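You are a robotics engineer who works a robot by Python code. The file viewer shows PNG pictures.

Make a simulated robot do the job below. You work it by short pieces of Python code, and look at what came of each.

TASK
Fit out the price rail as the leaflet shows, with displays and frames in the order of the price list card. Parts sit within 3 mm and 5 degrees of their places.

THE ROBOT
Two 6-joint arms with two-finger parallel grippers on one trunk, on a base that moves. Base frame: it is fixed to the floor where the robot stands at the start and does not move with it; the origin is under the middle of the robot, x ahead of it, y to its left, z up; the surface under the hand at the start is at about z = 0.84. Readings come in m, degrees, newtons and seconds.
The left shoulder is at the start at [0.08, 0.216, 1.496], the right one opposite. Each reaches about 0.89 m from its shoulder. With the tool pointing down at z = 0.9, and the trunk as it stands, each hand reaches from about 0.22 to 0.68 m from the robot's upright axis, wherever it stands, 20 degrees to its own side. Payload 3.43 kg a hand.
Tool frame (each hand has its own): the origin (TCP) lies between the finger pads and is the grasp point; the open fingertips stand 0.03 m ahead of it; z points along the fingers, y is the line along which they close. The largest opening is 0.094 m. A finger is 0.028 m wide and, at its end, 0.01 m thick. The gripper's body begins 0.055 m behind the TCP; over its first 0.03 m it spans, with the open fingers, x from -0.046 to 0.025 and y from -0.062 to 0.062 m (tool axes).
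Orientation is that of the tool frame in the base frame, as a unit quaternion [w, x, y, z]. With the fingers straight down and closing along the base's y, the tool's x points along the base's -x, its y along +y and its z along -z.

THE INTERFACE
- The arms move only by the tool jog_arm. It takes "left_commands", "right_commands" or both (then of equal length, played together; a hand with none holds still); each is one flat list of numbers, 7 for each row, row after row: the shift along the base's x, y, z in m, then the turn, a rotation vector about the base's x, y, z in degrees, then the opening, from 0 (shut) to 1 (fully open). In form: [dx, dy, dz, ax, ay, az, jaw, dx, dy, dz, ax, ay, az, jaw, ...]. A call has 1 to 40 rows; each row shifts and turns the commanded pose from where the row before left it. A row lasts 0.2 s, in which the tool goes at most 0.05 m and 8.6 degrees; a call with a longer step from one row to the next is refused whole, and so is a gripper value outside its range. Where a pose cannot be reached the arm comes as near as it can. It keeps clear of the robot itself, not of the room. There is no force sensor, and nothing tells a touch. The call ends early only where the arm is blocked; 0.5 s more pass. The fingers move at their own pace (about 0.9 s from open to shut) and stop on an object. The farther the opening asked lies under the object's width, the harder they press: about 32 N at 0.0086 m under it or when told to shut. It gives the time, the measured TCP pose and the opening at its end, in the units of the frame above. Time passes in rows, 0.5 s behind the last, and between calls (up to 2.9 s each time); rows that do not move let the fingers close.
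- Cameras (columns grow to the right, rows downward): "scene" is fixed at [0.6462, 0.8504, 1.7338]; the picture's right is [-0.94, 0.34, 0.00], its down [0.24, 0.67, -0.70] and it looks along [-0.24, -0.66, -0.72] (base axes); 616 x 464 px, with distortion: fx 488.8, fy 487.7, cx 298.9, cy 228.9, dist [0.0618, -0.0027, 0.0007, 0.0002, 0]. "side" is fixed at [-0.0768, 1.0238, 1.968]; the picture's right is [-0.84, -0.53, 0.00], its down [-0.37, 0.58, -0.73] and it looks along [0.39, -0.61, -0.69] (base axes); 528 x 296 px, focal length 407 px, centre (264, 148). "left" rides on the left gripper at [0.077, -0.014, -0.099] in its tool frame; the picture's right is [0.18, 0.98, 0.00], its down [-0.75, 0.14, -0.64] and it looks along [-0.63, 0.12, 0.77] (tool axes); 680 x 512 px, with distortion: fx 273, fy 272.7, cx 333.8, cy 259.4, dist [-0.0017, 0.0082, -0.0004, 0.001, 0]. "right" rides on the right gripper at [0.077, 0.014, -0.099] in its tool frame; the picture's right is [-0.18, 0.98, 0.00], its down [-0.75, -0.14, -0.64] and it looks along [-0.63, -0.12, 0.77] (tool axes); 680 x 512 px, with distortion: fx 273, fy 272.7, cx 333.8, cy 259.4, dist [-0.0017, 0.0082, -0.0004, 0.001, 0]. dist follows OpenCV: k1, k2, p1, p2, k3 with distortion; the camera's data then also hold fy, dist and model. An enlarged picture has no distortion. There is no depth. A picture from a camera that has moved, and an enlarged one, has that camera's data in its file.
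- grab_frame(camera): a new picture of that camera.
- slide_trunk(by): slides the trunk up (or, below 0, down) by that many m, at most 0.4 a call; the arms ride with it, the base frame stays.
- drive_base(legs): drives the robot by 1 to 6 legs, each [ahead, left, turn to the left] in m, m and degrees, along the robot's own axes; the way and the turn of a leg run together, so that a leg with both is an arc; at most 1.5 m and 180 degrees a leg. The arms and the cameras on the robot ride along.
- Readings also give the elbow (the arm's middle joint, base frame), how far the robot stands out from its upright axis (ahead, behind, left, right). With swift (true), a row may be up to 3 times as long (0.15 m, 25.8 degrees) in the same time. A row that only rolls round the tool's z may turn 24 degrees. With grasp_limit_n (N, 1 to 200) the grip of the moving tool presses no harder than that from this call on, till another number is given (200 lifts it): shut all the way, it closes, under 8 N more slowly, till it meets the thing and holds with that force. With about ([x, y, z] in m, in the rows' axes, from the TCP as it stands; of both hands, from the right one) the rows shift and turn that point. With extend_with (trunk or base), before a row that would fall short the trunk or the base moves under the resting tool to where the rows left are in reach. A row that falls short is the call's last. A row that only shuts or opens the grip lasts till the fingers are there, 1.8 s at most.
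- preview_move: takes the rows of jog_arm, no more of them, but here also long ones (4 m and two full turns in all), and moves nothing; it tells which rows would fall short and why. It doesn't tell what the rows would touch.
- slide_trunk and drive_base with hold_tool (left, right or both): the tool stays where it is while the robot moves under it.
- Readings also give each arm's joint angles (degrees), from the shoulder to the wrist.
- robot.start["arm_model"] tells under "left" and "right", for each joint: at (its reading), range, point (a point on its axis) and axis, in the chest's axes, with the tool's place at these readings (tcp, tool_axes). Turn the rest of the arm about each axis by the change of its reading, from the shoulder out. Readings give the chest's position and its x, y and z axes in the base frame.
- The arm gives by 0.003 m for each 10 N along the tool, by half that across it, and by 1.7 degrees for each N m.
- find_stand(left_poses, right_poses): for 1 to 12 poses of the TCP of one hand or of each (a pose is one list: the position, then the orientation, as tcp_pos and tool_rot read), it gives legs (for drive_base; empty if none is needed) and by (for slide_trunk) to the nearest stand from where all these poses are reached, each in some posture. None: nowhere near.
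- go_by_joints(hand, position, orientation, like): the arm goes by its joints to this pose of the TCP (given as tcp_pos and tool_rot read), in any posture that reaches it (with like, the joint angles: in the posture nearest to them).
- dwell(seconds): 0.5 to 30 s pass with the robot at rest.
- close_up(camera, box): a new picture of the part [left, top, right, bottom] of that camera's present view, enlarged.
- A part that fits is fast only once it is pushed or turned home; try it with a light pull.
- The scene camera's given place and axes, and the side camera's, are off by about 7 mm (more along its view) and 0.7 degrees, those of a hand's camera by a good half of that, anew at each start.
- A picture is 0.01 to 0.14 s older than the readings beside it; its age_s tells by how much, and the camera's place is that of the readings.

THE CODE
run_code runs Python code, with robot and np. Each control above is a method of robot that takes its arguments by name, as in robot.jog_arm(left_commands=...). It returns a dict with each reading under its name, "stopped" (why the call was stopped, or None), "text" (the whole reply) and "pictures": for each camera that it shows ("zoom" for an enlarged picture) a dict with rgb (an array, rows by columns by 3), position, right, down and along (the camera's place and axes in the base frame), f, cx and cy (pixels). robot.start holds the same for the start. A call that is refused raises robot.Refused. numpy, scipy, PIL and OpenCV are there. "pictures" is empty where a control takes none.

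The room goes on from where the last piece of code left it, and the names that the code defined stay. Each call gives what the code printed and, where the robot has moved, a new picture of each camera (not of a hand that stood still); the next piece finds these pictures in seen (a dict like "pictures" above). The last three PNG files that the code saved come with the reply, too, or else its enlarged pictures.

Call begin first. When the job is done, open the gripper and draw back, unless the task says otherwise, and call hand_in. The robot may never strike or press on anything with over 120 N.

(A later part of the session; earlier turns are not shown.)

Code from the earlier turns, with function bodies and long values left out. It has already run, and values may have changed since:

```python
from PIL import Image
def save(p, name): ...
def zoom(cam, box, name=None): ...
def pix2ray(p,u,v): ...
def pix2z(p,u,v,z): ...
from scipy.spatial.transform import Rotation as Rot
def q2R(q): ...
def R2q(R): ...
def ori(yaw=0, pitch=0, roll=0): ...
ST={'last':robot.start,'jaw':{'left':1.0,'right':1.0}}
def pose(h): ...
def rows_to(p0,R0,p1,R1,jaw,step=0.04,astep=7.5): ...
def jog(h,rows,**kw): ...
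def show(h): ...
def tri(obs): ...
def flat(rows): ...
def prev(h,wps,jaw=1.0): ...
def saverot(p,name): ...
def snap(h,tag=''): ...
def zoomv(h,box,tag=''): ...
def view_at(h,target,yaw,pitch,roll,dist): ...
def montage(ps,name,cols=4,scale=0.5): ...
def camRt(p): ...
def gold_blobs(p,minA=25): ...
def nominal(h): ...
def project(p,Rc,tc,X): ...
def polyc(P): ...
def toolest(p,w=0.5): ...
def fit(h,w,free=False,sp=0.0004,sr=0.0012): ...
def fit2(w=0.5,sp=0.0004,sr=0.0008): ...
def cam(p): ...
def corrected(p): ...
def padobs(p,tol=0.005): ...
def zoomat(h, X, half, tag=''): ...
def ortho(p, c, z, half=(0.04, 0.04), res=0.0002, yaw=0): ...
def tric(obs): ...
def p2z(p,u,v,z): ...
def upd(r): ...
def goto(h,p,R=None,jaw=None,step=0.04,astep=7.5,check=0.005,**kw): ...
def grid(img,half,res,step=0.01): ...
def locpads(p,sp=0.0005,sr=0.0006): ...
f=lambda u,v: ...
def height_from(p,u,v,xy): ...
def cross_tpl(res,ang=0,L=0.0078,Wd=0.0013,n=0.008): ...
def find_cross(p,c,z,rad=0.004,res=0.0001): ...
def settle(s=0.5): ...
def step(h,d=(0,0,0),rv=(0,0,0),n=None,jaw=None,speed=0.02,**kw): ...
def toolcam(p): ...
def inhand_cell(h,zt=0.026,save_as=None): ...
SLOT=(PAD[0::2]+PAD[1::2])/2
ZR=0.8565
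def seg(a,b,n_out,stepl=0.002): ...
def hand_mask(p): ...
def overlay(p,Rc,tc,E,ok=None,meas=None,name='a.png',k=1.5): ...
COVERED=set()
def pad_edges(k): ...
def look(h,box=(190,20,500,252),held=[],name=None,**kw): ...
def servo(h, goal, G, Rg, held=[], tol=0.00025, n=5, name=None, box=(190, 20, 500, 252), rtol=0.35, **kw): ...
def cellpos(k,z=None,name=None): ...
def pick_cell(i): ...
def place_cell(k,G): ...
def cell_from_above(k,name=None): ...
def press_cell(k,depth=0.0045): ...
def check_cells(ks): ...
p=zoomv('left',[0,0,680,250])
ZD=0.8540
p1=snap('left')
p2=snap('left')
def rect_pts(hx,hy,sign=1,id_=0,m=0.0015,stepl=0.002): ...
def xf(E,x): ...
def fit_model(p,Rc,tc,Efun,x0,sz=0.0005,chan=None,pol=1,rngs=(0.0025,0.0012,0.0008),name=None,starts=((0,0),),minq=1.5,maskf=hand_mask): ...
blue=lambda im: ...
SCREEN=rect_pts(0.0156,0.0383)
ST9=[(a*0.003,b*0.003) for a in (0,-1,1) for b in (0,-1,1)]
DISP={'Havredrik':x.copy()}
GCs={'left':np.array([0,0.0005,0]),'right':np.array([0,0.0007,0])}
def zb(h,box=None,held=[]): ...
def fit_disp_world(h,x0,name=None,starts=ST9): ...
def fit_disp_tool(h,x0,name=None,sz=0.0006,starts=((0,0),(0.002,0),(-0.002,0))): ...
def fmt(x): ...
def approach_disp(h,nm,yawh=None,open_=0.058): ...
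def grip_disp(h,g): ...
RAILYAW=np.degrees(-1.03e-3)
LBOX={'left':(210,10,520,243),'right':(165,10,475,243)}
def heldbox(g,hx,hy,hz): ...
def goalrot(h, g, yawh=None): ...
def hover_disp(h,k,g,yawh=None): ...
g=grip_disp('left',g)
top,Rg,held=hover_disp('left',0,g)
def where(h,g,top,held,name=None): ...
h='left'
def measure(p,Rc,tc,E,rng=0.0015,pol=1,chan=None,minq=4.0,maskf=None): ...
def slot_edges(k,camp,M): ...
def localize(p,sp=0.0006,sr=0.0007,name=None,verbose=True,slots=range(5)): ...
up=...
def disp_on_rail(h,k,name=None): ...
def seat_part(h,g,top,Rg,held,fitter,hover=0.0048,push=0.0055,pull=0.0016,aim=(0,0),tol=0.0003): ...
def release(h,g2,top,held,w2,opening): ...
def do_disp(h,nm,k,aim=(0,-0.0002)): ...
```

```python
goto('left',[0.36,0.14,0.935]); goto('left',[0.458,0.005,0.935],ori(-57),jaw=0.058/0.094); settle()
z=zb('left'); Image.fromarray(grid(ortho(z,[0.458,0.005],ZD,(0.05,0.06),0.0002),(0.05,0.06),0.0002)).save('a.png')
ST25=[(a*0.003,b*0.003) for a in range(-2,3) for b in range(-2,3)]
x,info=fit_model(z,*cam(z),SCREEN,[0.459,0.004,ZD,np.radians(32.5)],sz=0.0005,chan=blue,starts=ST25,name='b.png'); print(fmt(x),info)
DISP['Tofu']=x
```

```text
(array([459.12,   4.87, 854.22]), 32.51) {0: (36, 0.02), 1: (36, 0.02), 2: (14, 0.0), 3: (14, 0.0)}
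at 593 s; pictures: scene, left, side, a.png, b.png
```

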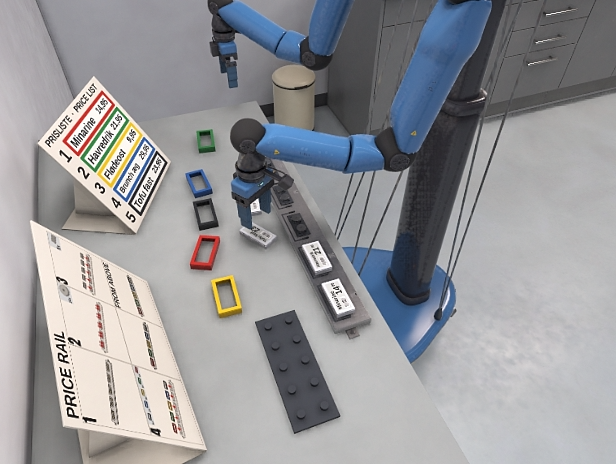

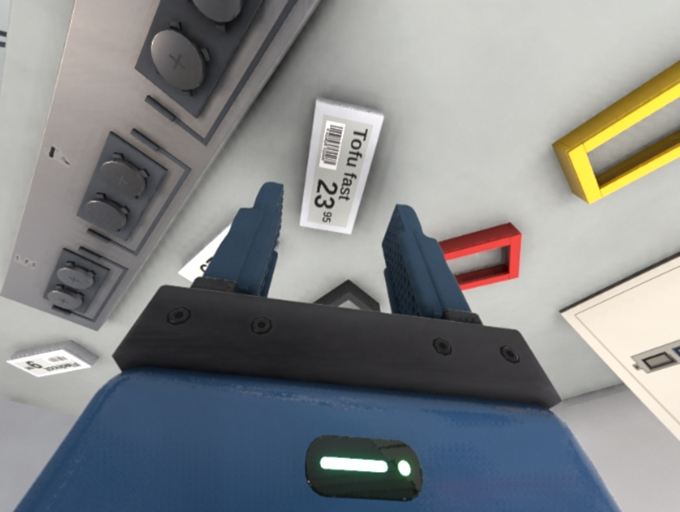

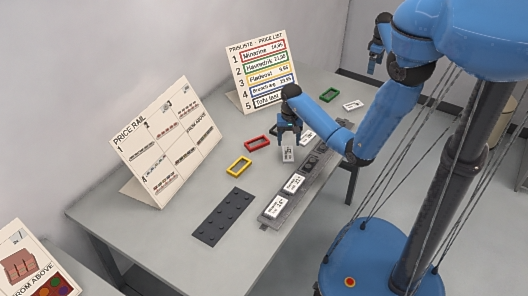

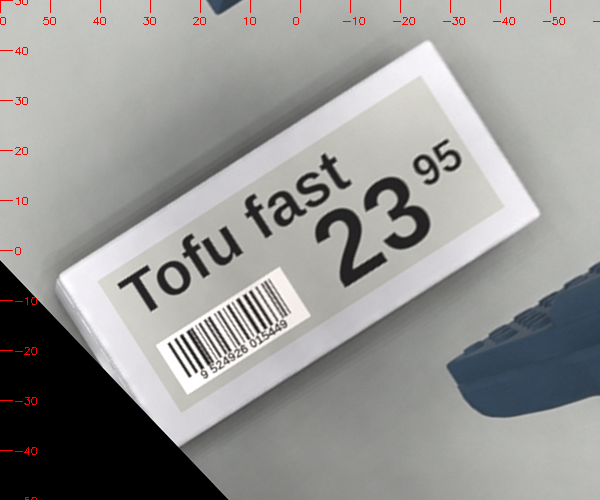

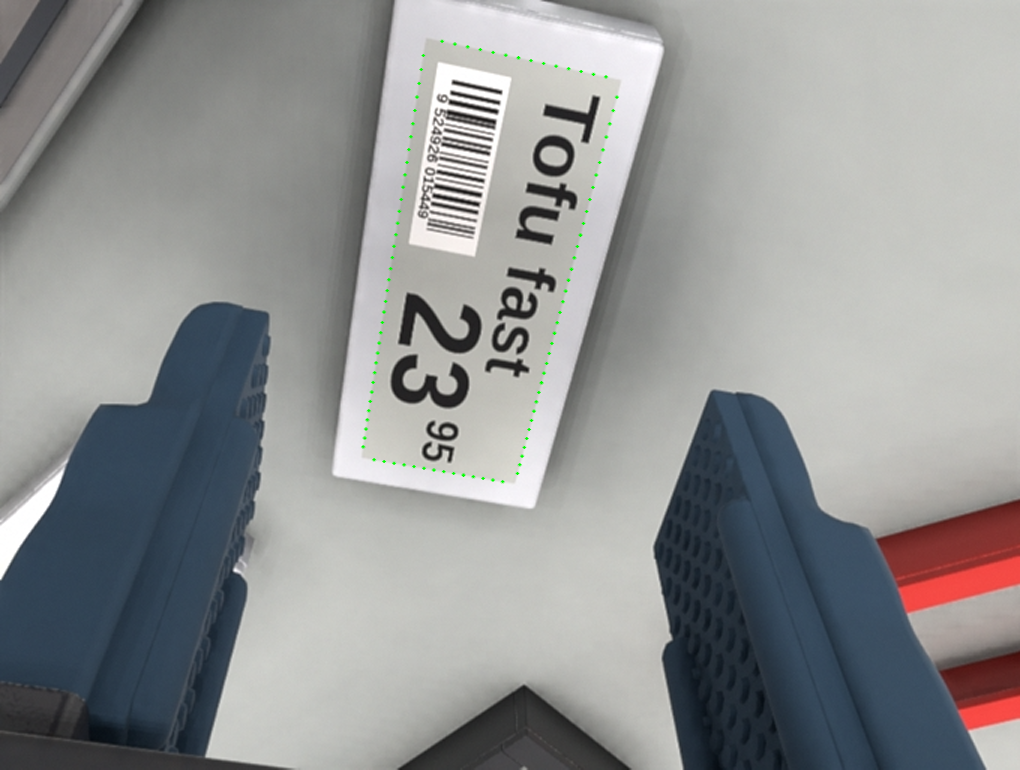

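```python
do_disp('left','Tofu',4,aim=(0,-0.0003))
```

```text
hover (array([459.95,   4.86, 854.79]), 32.51) {0: (36, 0.03), 1: (36, 0.03), 2: (14, 0.01), 3: (14, 0.01)}
 around (array([ 0.09,  0.48, 20.62]), 89.81) {0: (36, 0.05), 1: (36, 0.04), 2: (14, -0.03), 3: (14, -0.03)}
 held (array([-0.01,  0.6 , 20.54]), 90.0) {0: (36, 0.04), 1: (36, 0.04), 2: (14, -0.04), 3: (14, -0.04)} 0.0414
  servo err [-0.97 -1.56 -2.11] rot [-0.27  0.1   0.02] (29, 45)
  servo err [ 0.41  0.22 -0.88] rot [-0.27  0.08 -0.02] (30, 41)
  servo err [ 0.02 -0.63  0.55] rot [-0.3   0.1  -0.01] (29, 43)
  servo err [0.1  0.42 0.09] rot [-0.26  0.1  -0.02] (30, 40)
  servo err [ 0.1   0.12 -6.61] rot [-0.26  0.1  -0.02] (30, 40)
  servo err [ 0.09  0.24 -0.52] rot [-0.3   0.07  0.03] (43, 39)
 down (array([ 0.08, -0.6 , -0.36]), (41, 38)) (array([ 0.08,  0.59, 20.37]), 90.0)
 pushed (array([ 0.09, -0.6 , -0.35]), (41, 38)) (array([ 0.08,  0.56, 20.35]), 89.99)
 pulled (array([ 0.08, -0.59, -0.31]), (41, 38)) (array([ 0.08,  0.57, 20.35]), 89.99)
 hand rose 1.67
 on rail Tofu (array([ 0.24, -0.54, -0.51]), np.float64(0.02), (101, 17), 100)
at 617 s; pictures: scene, left, side, b.png, a.png, c.png
```

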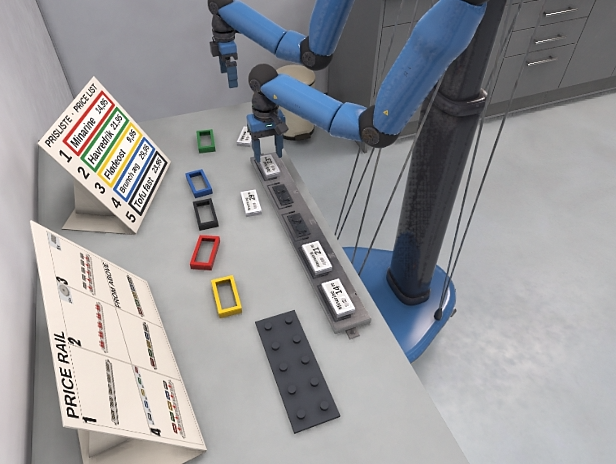

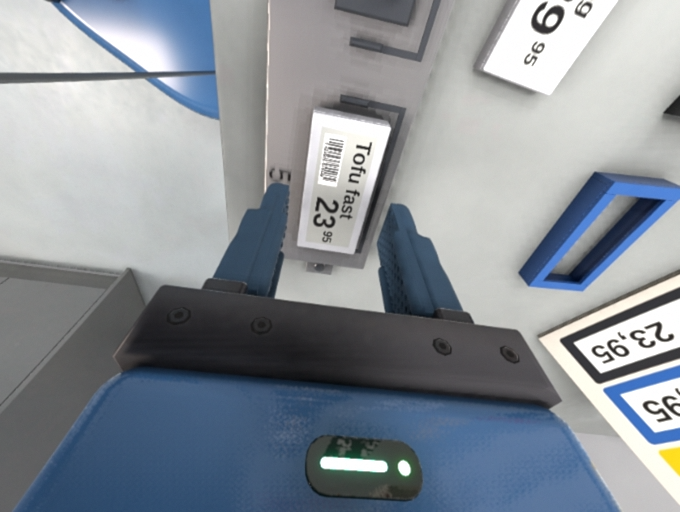

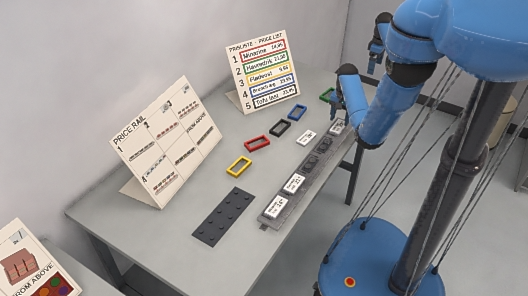

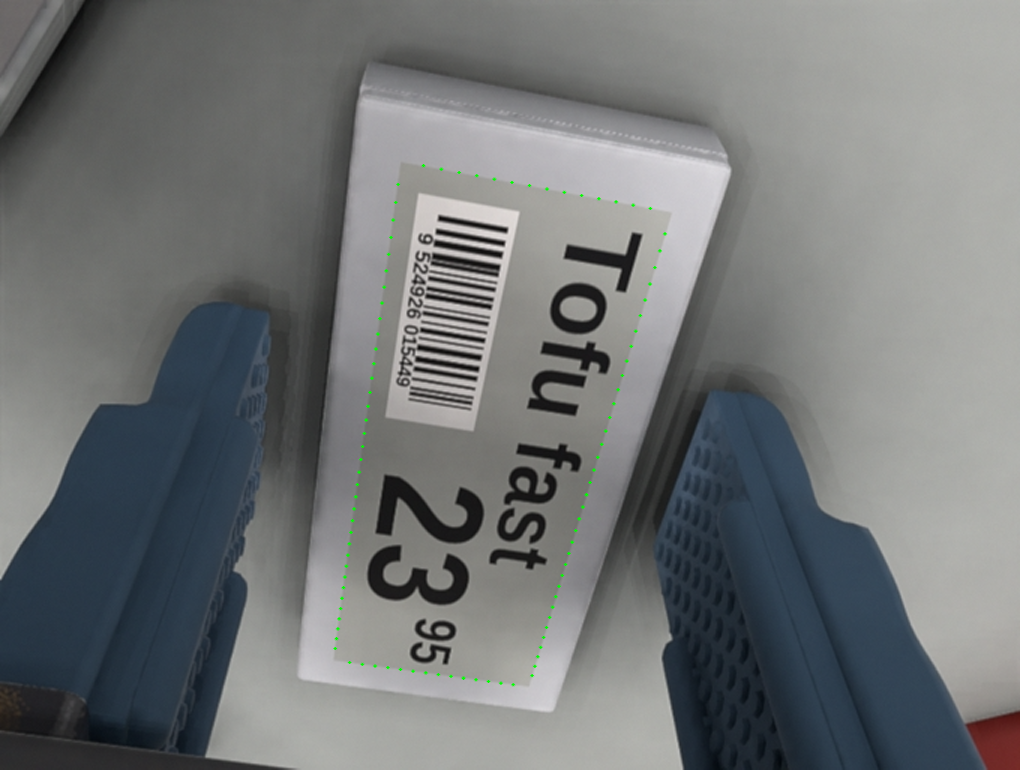

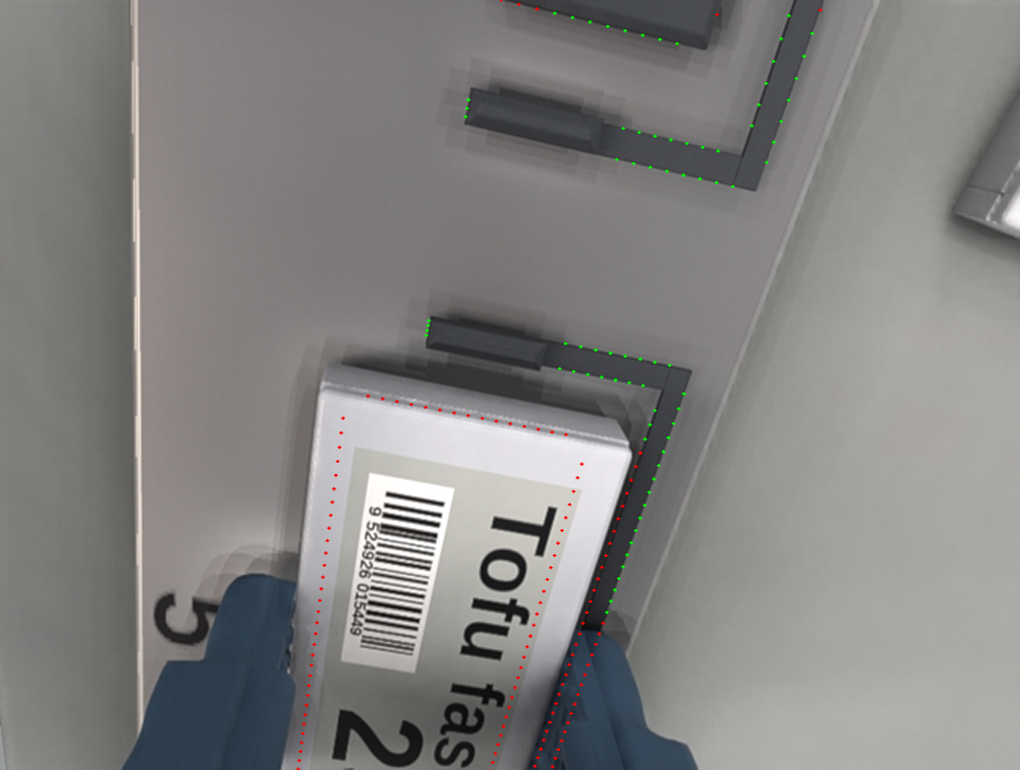

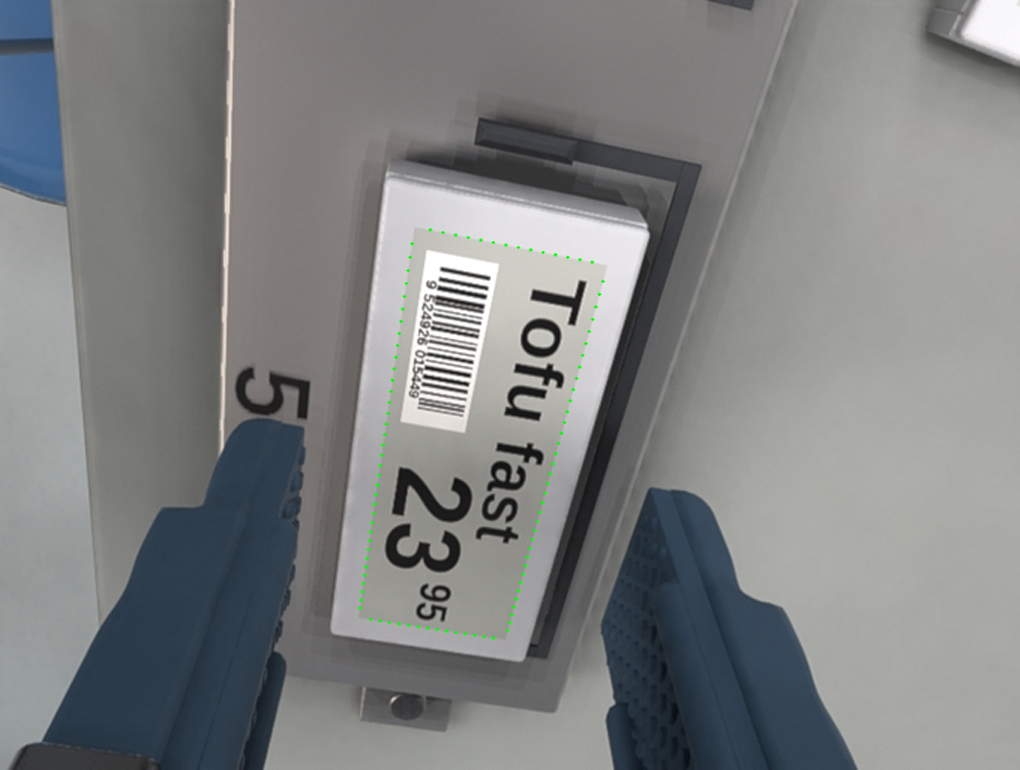

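```python
do_disp('left','Brunch',3,aim=(0,-0.0004))
p,_=pose('left'); goto('left',[p[0],p[1],0.94]); goto('left',[0.42,0.40,0.96],ori(-90))
goto('right',[0.40,-0.43,0.95],ori(0)); settle(); show('right')
p=snap('right'); Image.fromarray(grid(ortho(p,[0.44,-0.43],ZD,(0.12,0.10),0.0003),(0.12,0.10),0.0003)).save('a.png')
```

```text
hover (array([ 441.81, -118.96,  854.22]), -6.18) {0: (36, 0.02), 1: (36, 0.02), 2: (14, -0.0), 3: (14, -0.0)}
 around (array([ 0.26,  0.13, 20.88]), 89.94) {0: (36, 0.03), 1: (36, 0.03), 2: (14, -0.03), 3: (14, -0.03)}
 held (array([-0.03,  0.62, 20.39]), 90.22) {0: (36, 0.04), 1: (33, 0.04), 2: (14, -0.02), 3: (14, -0.02)} 0.0416
  servo err [ 1.53  0.15 -1.03] rot [-0.1   0.06 -0.08] (47, 42)
  servo err [ 0.42 -0.36 -0.35] rot [-0.11  0.04 -0.05] (32, 42)
  servo err [ 0.42 -0.76 -7.05] rot [-0.11  0.04 -0.05] (32, 42)
  servo err [ 0.29  0.56 -0.19] rot [-0.08  0.07 -0.06] (43, 38)
  servo err [ 0.31  0.53 -0.16] rot [-0.08  0.07 -0.07] (43, 38)
  servo err [-0.15 -0.35  0.28] rot [-0.14  0.07 -0.09] (42, 40)
  servo err [-0.19 -0.31  0.24] rot [-0.14  0.07 -0.09] (43, 40)
  servo err [-0.2  -0.32  0.23] rot [-0.14  0.07 -0.09] (42, 40)
  servo err [-0.06  0.7  -0.44] rot [-0.06  0.05 -0.07] (42, 38)
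Traceback (most recent call last):
  File "code66", line 1, in <module>
    do_disp('left','Brunch',3,aim=(0,-0.0004))
    ~~~~~~~^^^^^^^^^^^^^^^^^^^^^^^^^^^^^^^^^^^
  File "code63", line 19, in do_disp
    g2,w2=seat_part(h,g,top,Rg,held,fit_disp_tool,aim=aim)
          ~~~~~~~~~^^^^^^^^^^^^^^^^^^^^^^^^^^^^^^^^^^^^^^^
  File "code63", line 3, in seat_part
    if np.abs(err[:2]).max()>0.0007: raise RuntimeError('not aligned')
                                     ^^^^^^^^^^^^^^^^^^^^^^^^^^^^^^^^^
RuntimeError: not aligned
at 636 s; pictures: scene, left, side, b.png, a.png
```

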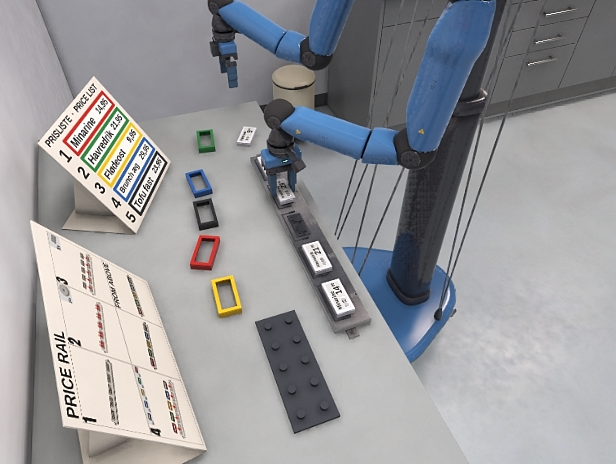

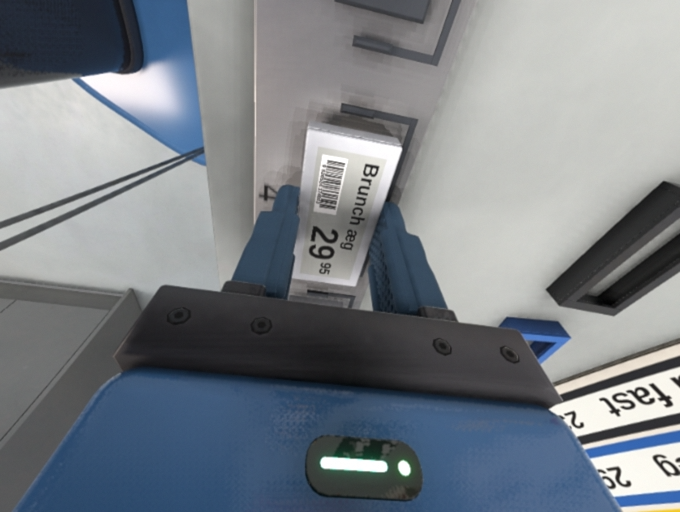

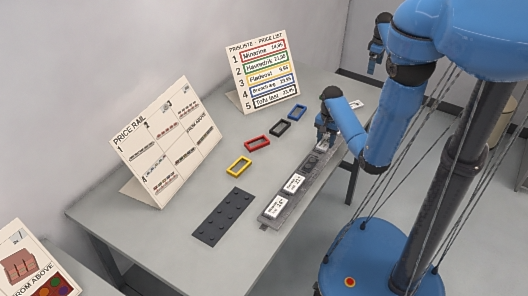

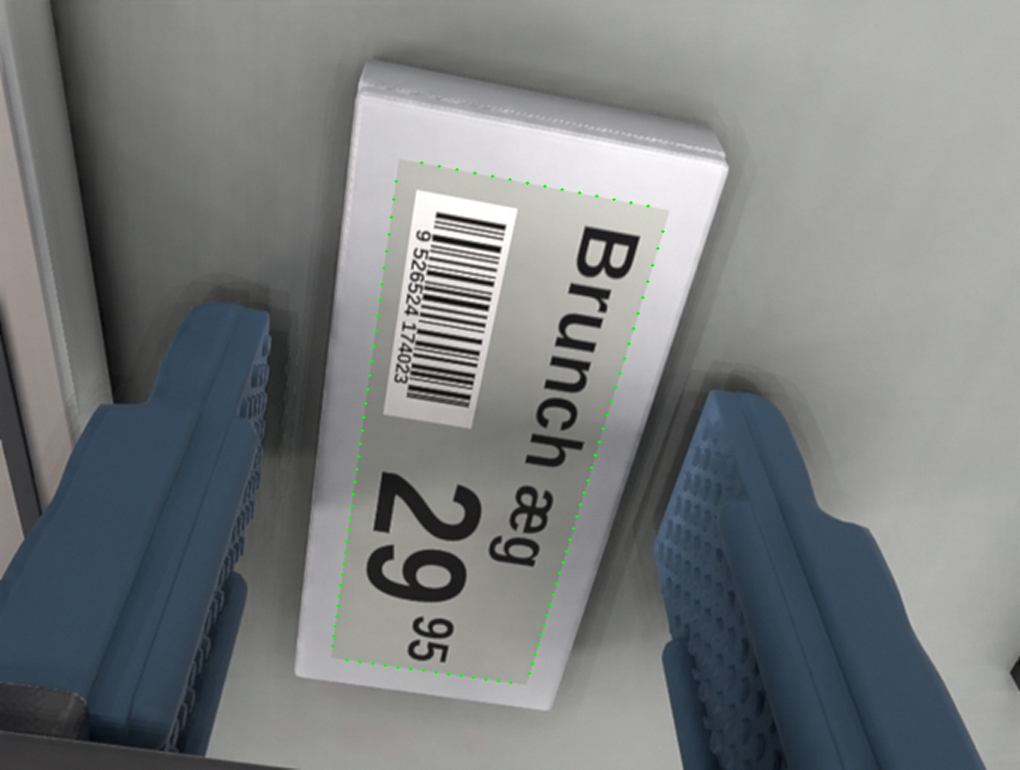

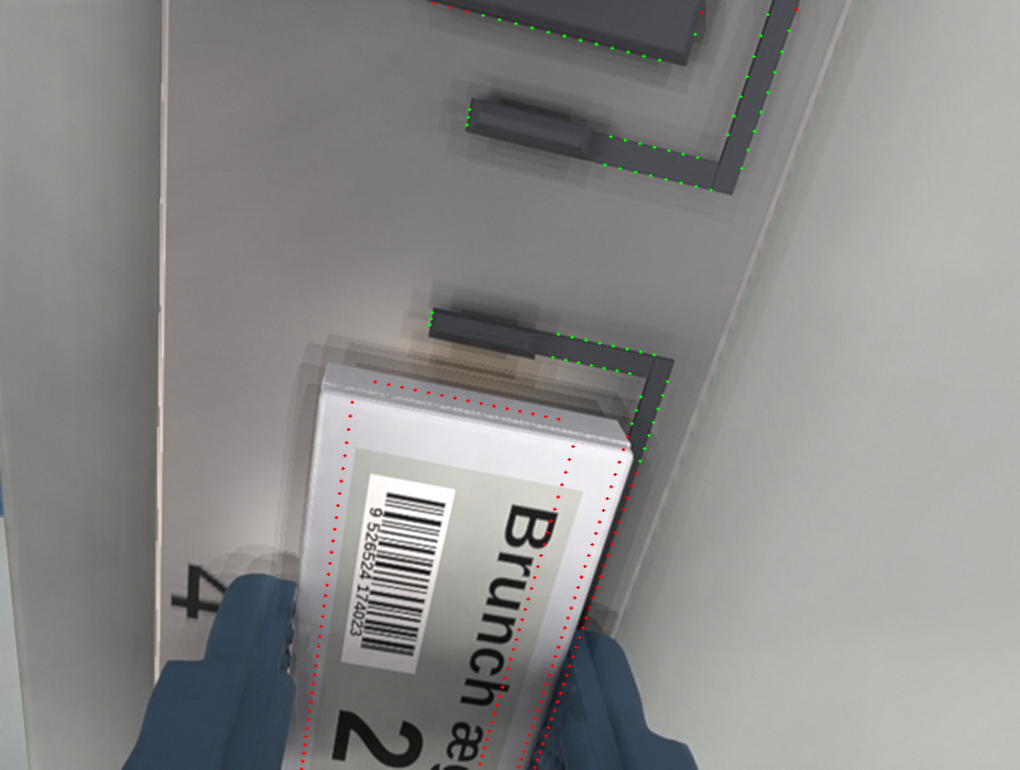

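```python
h='left'; g,top,Rg,held=ST['ctx']
g2,w2=seat_part(h,g,top,Rg,held,fit_disp_tool,aim=(0,-0.0003),tol=0.00042)
release(h,g2,top,held,w2,0.052); COVERED.add(3); print(' on rail',disp_on_rail(h,3,'c.png'))
p,_=pose('left'); goto('left',[p[0],p[1],0.94]); goto('left',[0.42,0.40,0.96],ori(-90))
goto('right',[0.40,-0.43,0.95],ori(0)); settle(); show('right')
p=snap('right'); Image.fromarray(grid(ortho(p,[0.44,-0.43],ZD,(0.12,0.10),0.0003),(0.12,0.10),0.0003)).save('a.png')
```

```text
servo err [-0.06  0.8  -0.44] rot [-0.06  0.05 -0.07] (42, 38)
  servo err [0.19 0.19 0.04] rot [-0.08  0.1  -0.05] (42, 39)
 down (array([ 0.01, -0.61, -0.17]), (41, 38)) (array([ 0.04,  0.61, 20.24]), 90.2)
 pushed (array([-0.01, -0.62, -0.18]), (41, 38)) (array([ 0.04,  0.6 , 20.23]), 90.19)
 pulled (array([ 0.01, -0.6 , -0.14]), (41, 38)) (array([ 0.05,  0.59, 20.22]), 90.2)
 hand rose 1.75
 on rail (array([ 0.18, -0.43, -0.32]), np.float64(0.09), (117, 30), 100)
right [ 0.4007 -0.4306  0.9513] ypr [ 0.11 -0.11 -0.11] w 0.0942 J [19.5, -1.5, 0.0, 111.4, -0.2, -109.6, -19.7] t 652.5
at 653 s; pictures: scene, right, left, side, c.png, a.png
```

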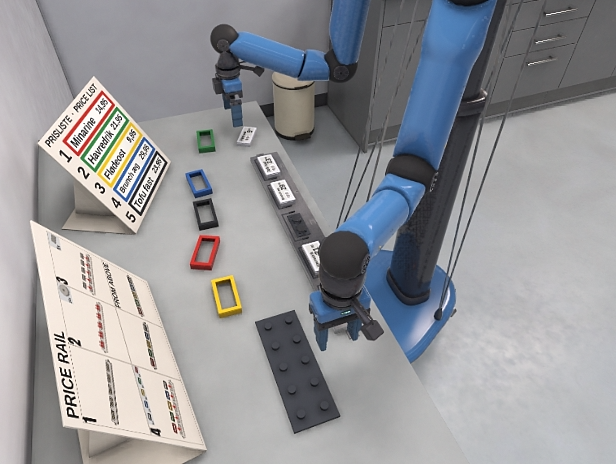

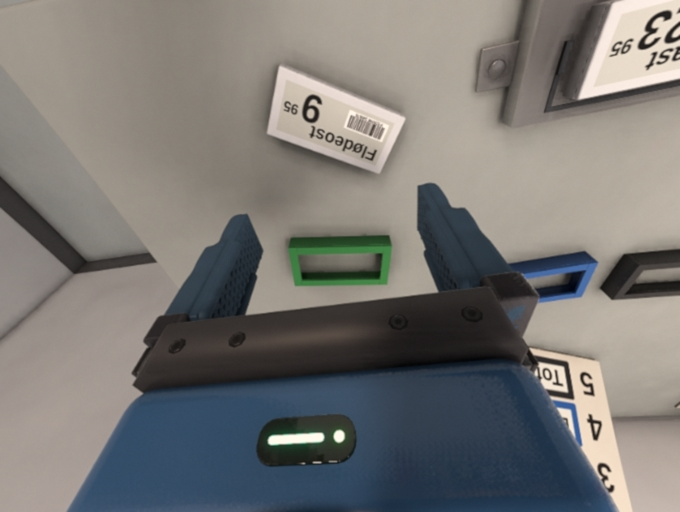

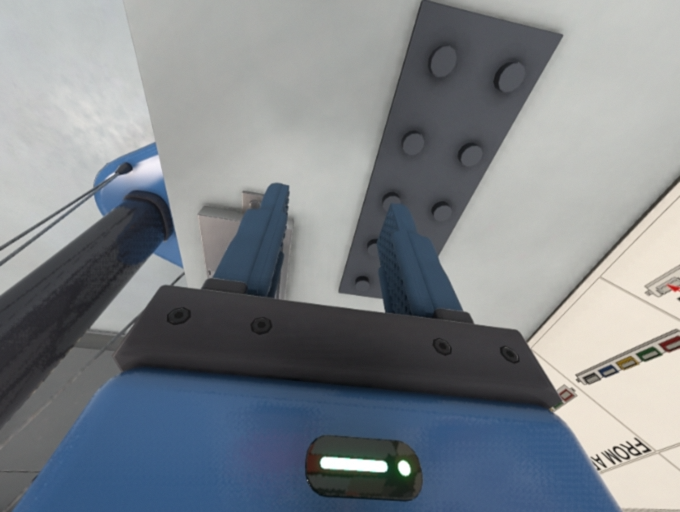

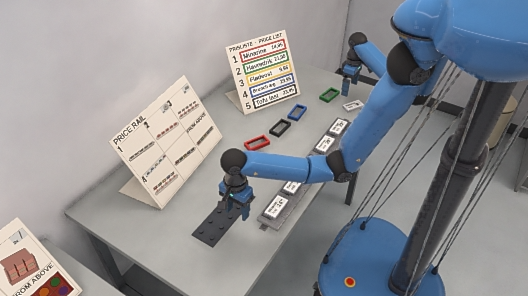

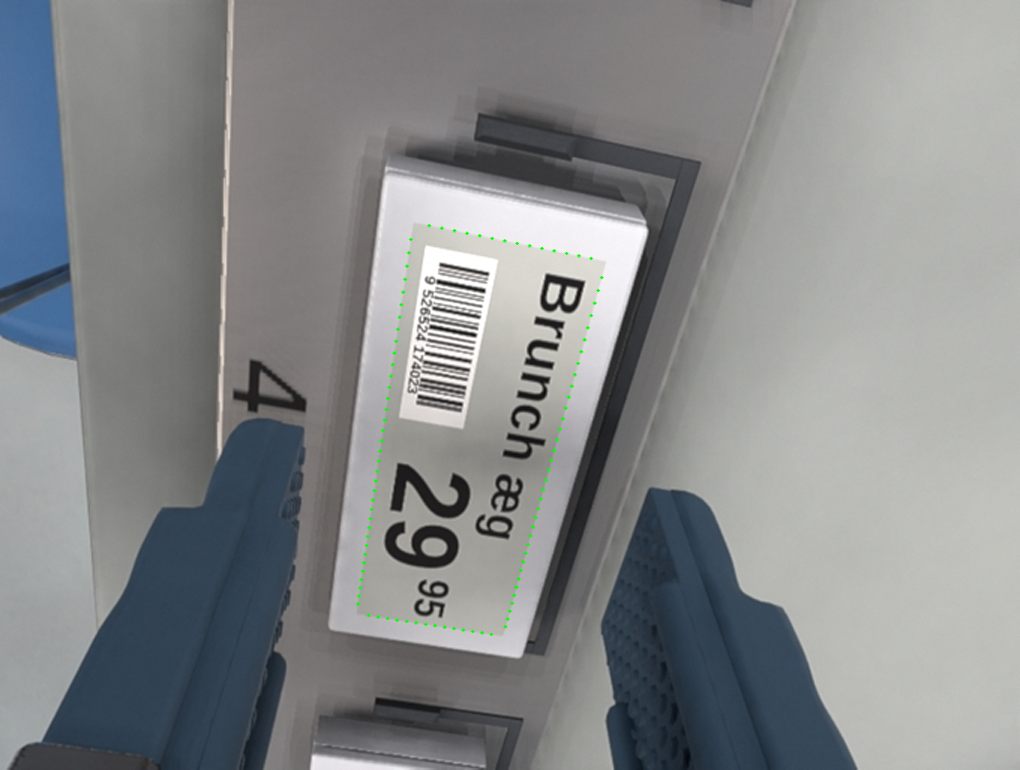

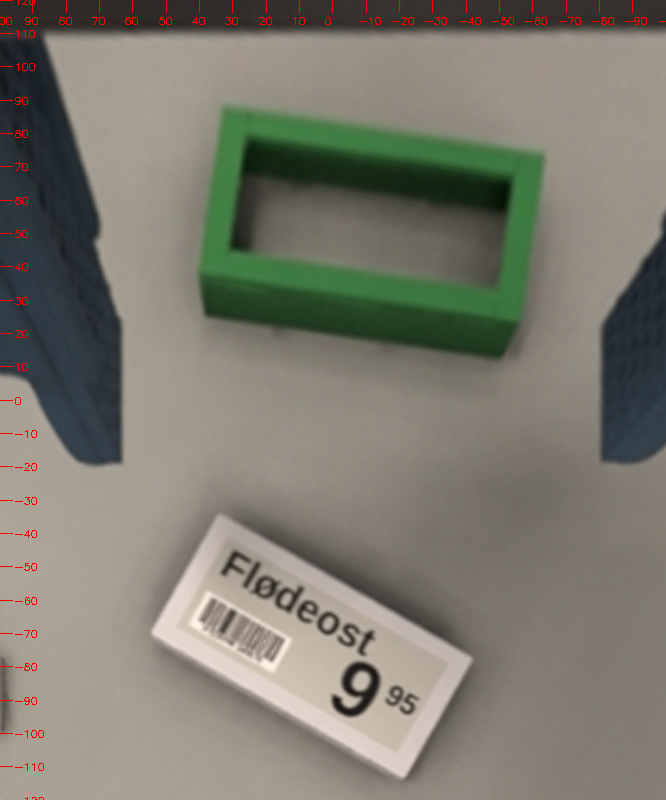

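```python
p['w']=0.094
x,info=fit_model(p,*cam(p),SCREEN,[0.3662,-0.4237,ZD,np.radians(-30)],sz=0.00001,chan=blue,starts=ST9); print(fmt(x),info); DISP['Flod']=x
h='right'
g=approach_disp(h,'Flod')
if abs(g[1]-GCs[h][1])>0.002 or abs(g[0])>0.003: raise RuntimeError('off')
g=grip_disp(h,g); top,Rg,held=hover_disp(h,2,g); ST['ctx']=(g,top,Rg,held); show(h)
```

```text
(array([ 366.48, -423.76,  854.  ]), -29.82) {0: (32, -0.05), 1: (36, -0.03), 2: (14, -0.1), 3: (13, -0.1)}
 hover (array([ 366.13, -422.48,  853.86]), -29.8) {0: (36, 0.0), 1: (36, 0.0), 2: (14, -0.01), 3: (14, -0.01)}
 around (array([ 0.14,  0.91, 20.88]), 89.8) {0: (36, 0.03), 1: (36, 0.03), 2: (14, -0.04), 3: (14, -0.03)}
 held (array([ 0.17,  0.26, 20.36]), 89.86) {0: (36, 0.03), 1: (36, 0.03), 2: (14, -0.01), 3: (14, -0.0)} 0.0413
  servo err [ 0.   -0.61 -2.42] rot [ 0.01  0.04 -0.21] (33, 30)
  servo err [-0.17  0.18 -0.33] rot [ 0.02 -0.01 -0.2 ] (34, 30)
right [0.3533 0.0151 0.9032] ypr [90.  0.  0.] w 0.0413 J [-50.5, 11.6, 0.0, 86.6, 0.0, -98.1, -39.6] t 667.8
at 668 s; pictures: scene, right, side, b.png, a.png
```

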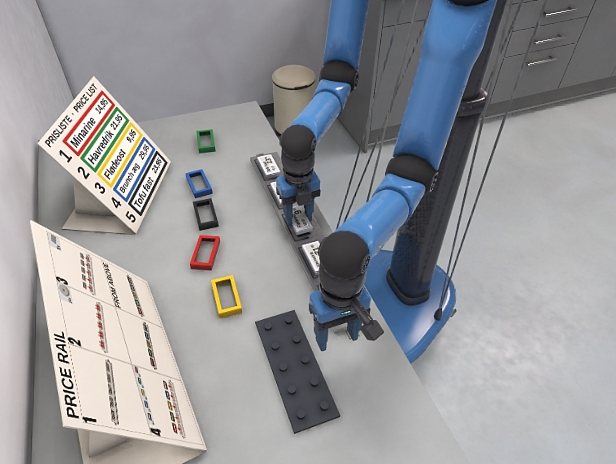

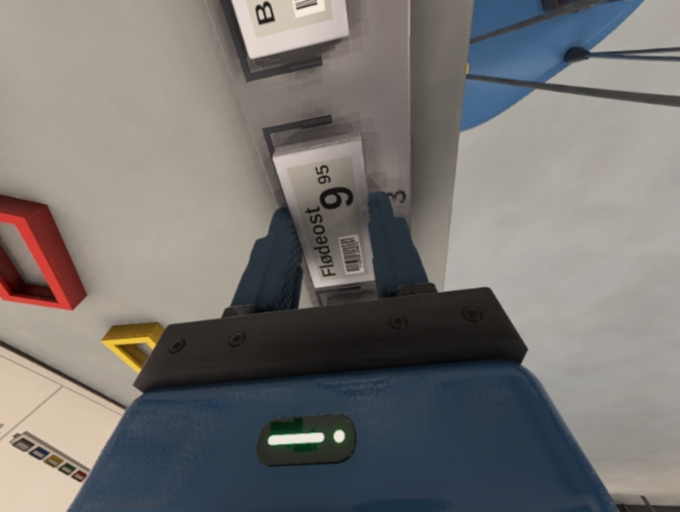

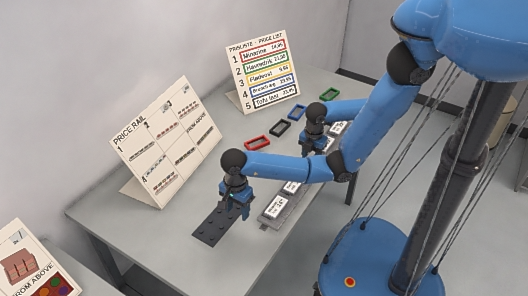

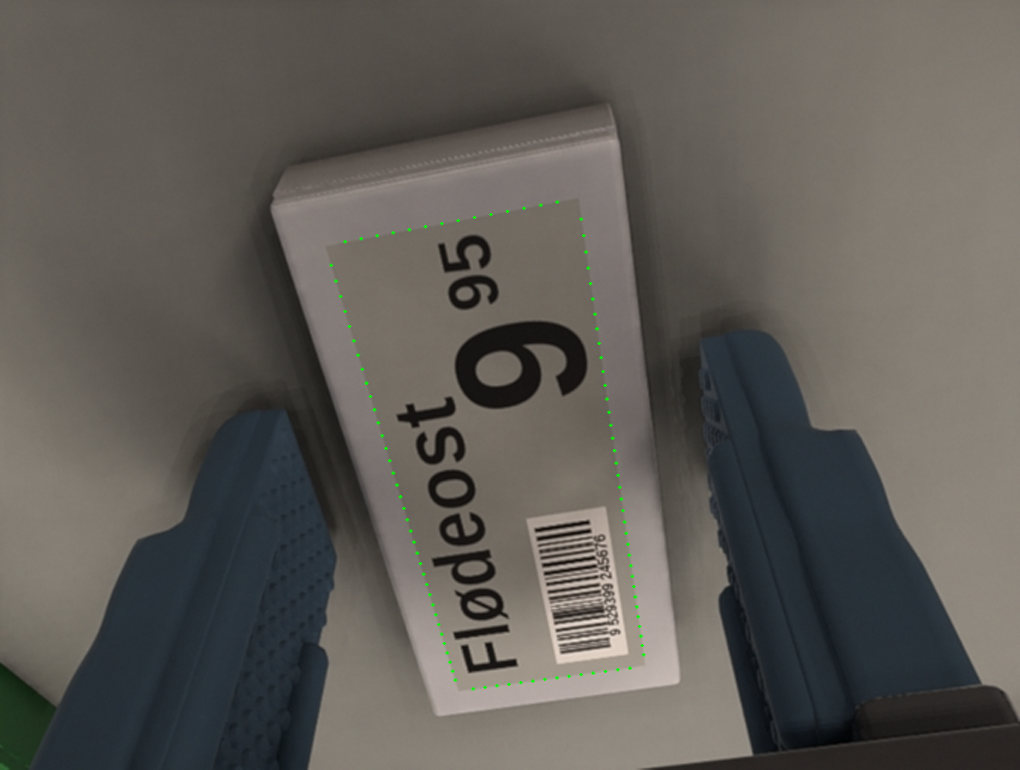

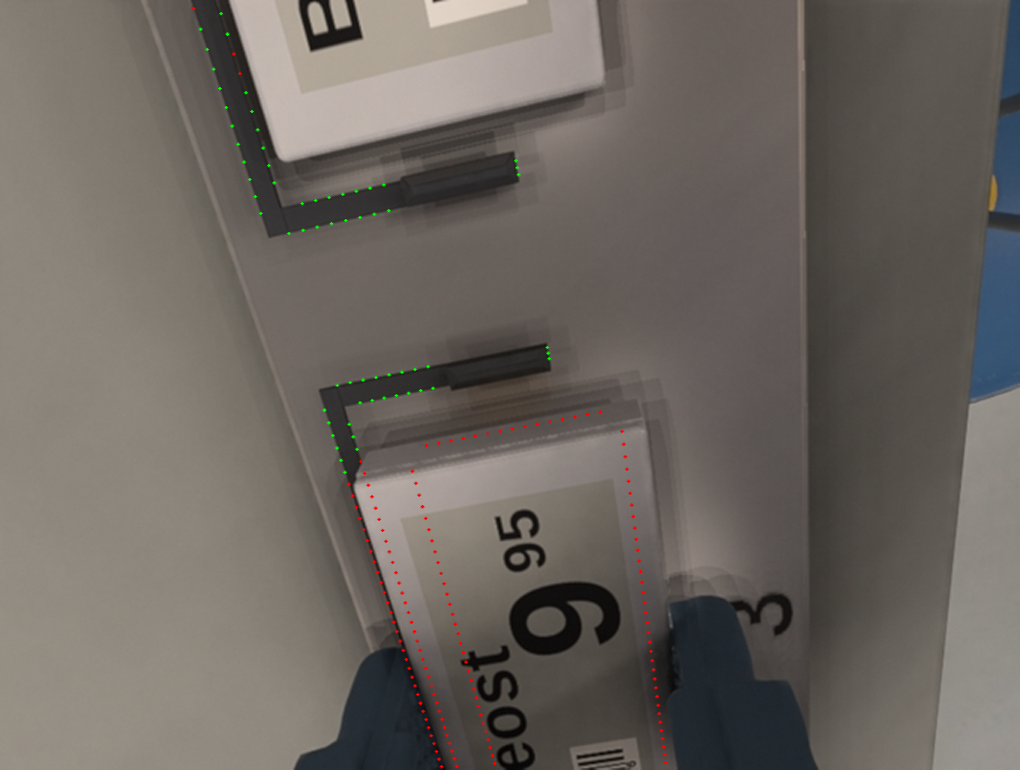

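```python
g2,w2=seat_part(h,g,top,Rg,held,fit_disp_tool,aim=(0,0.0002),tol=0.00042)
release(h,g2,top,held,w2,0.052); COVERED.add(2); print(' on rail',disp_on_rail(h,2,'c.png'))
p,_=pose(h); goto(h,[p[0],p[1],0.945]); goto(h,[0.52,-0.44,0.94],ori(-8),jaw=1.0); settle(); show(h)
ZF=0.8585
zG=zoomat(h,[0.497,-0.44,ZF],110); zG['w']=0.094
Image.fromarray(grid(ortho(zG,[0.497,-0.44],ZF,(0.04,0.06),0.0001,yaw=-8),(0.04,0.06),0.0001)).save('a.png')
```

```text
servo err [-0.17  0.38 -7.03] rot [ 0.02 -0.01 -0.2 ] (29, 30)
  servo err [-0.36  0.27  0.36] rot [-0.01  0.04 -0.18] (41, 30)
 down (array([-0.1 ,  0.61,  0.02]), (40, 30)) (array([ 0.13,  0.25, 20.37]), 89.88)
 pushed (array([-0.08,  0.62, -0.02]), (40, 30)) (array([ 0.12,  0.26, 20.38]), 89.88)
 pulled (array([-0.1 ,  0.62, -0.04]), (40, 30)) (array([ 0.12,  0.24, 20.37]), 89.89)
 hand rose 1.69
 on rail (array([ 0.19,  0.59, -0.39]), np.float64(0.16), (112, 45), 100)
right [ 0.5197 -0.4373  0.9413] ypr [-8.02  0.1  -0.24] w 0.0941 J [15.4, 16.6, 0.0, 86.7, -0.2, -103.4, -7.4] t 682.8
at 683 s; pictures: scene, right, side, c.png, a.png
```

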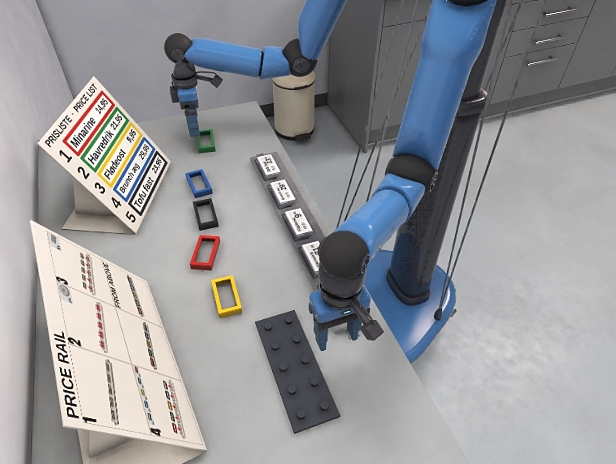

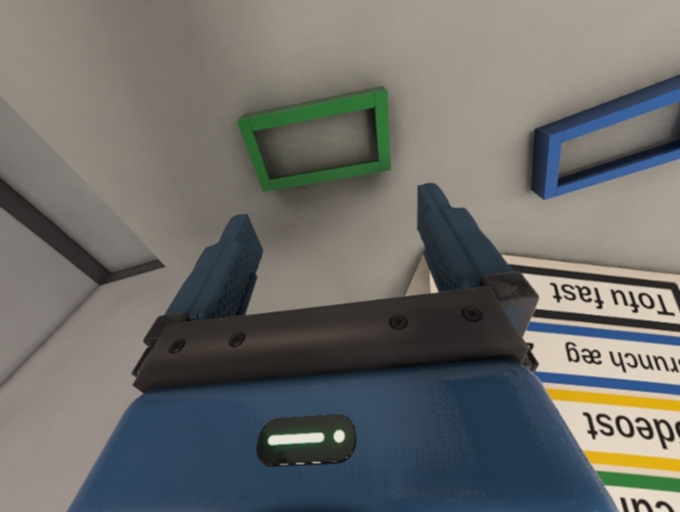

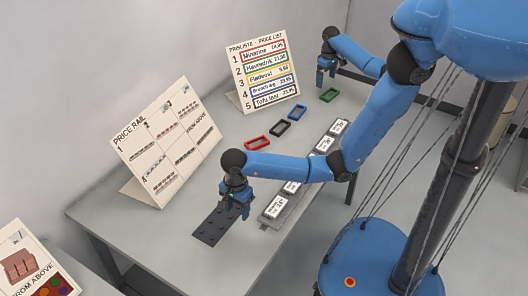

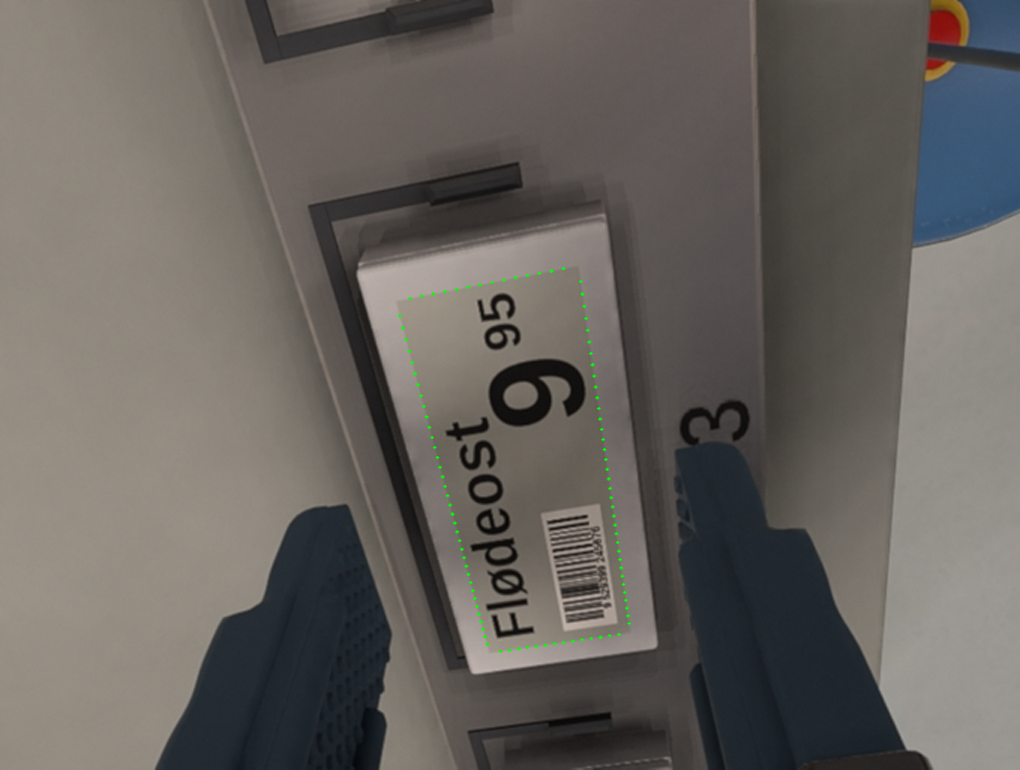

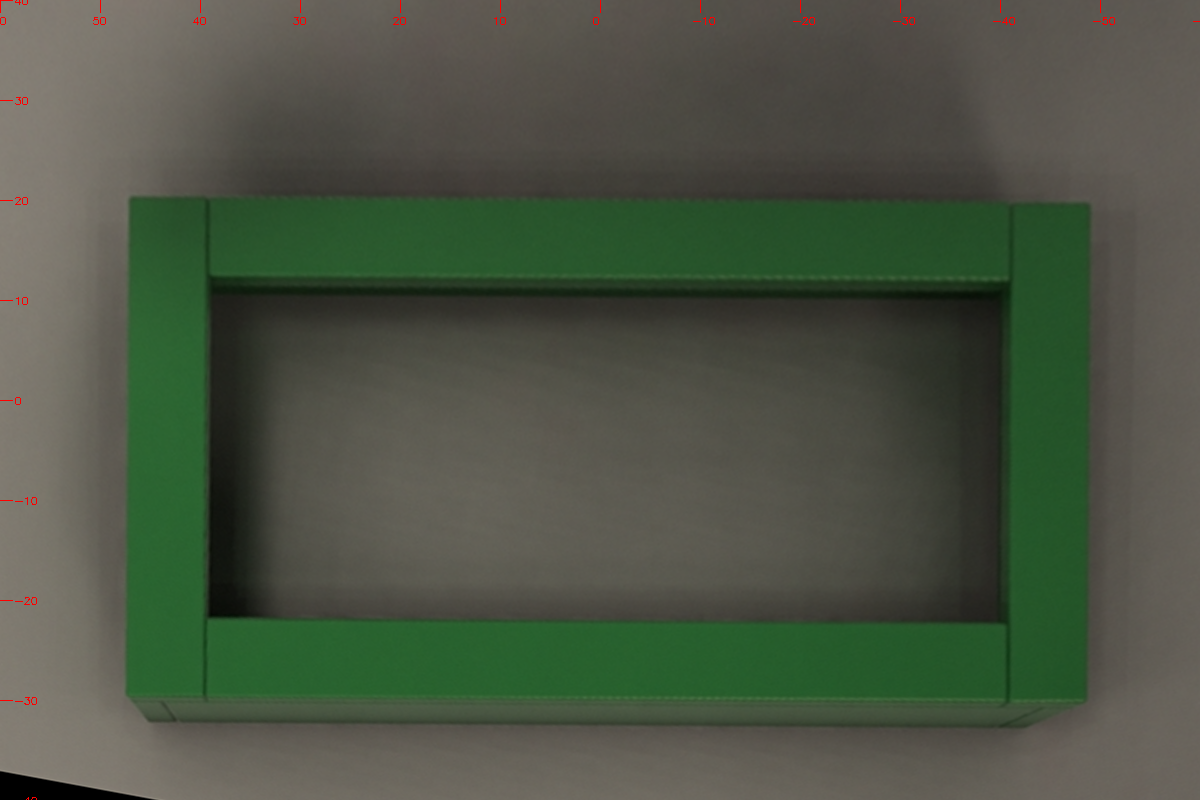

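```python
FH=0.018
def frame_edges(up):
    # up=+1: world frame (z up); up=-1: tool frame (z down). silhouettes only
    def f(x,tc):
        c=Rot.from_euler('z',-x[3]).apply(tc-x[:3])
        O=rect_pts(0.025,0.048,1,0); fac=np.sum((c[:2]-O[:,:2])*O[:,3:5],1)
        O[fac>0,2]=-up*FH; O[fac>0,6]+=10
        Wd=rect_pts(0.017,0.040,-1,4); fac=np.sum((c[:2]-Wd[:,:2])*Wd[:,3:5],1)
        return np.vstack([O,Wd[fac<0]])
    return f
mn=lambda im: im.min(2)
x,info=fit_model(zG,*cam(zG),frame_edges(1),[0.492,-0.44,ZF,np.radians(-8.4)],sz=0.001,chan=mn,starts=ST9,minq=1.0); print('green',fmt(x),info)
FR={'green':x}
p1['w']=0.094
for nm,pp,x0 in [('yellow',p1,[0.5775,0.165,ZF,np.radians(-3)]),('black',p2,[0.5635,-0.116,ZF,np.radians(-3)]),('blue',p2,[0.554,-0.245,ZF,np.radians(4)]),('red',p2,[0.595,0.02,ZF,np.radians(-27)])]:
    x,info=fit_model(pp,*cam(pp),frame_edges(1),x0,sz=0.00001,chan=mn,starts=ST25,minq=1.0); print(nm,fmt(x),info); FR[nm]=x
goto('right',[0.42,-0.56,0.96],ori(0))
h='left'; x0=FR['yellow']
goto(h,[x0[0],x0[1],0.94],ori(-90+np.degrees(x0[3])),jaw=0.068/0.094); goto(h,[x0[0],x0[1],0.905],step=0.015); settle()
z=zb(h,(195,95,485,312)); x,info=fit_model(z,*cam(z),frame_edges(1),x0,sz=0.001,chan=mn,starts=ST9,minq=1.0,name='a.png'); print(fmt(x),info)
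```

```text
green (array([ 491.93, -440.12,  858.55]), -8.38) {0: (15, -0.26), 2: (23, 0.05), 3: (23, 0.05), 5: (28, -0.0), 11: (46, -0.04)}
yellow (array([577.84, 171.54, 858.5 ]), -2.97) {0: (28, 0.03), 5: (16, -0.13), 7: (6, -0.02), 11: (0, -1.2), 13: (18, 0.01)}
black (array([ 563.52, -115.03,  858.5 ]), -2.76) {0: (39, -0.09), 2: (13, -0.17), 3: (21, -0.12), 5: (31, 0.01), 11: (0, -0.46)}
blue (array([ 553.85, -245.57,  858.5 ]), 3.6) {0: (0, -0.35), 3: (23, -0.08), 5: (20, -0.19), 6: (5, -0.08), 11: (44, -0.11), 12: (16, -0.18)}
red (array([593.42,  19.04, 858.5 ]), -26.03) {2: (0, -0.62), 11: (32, -0.0), 13: (4, -0.02)}
(array([579.77, 169.05, 856.24]), -3.03) {0: (45, -0.03), 1: (44, -0.02), 12: (15, 0.05)}
at 688 s; pictures: scene, right, left, side, a.png
```

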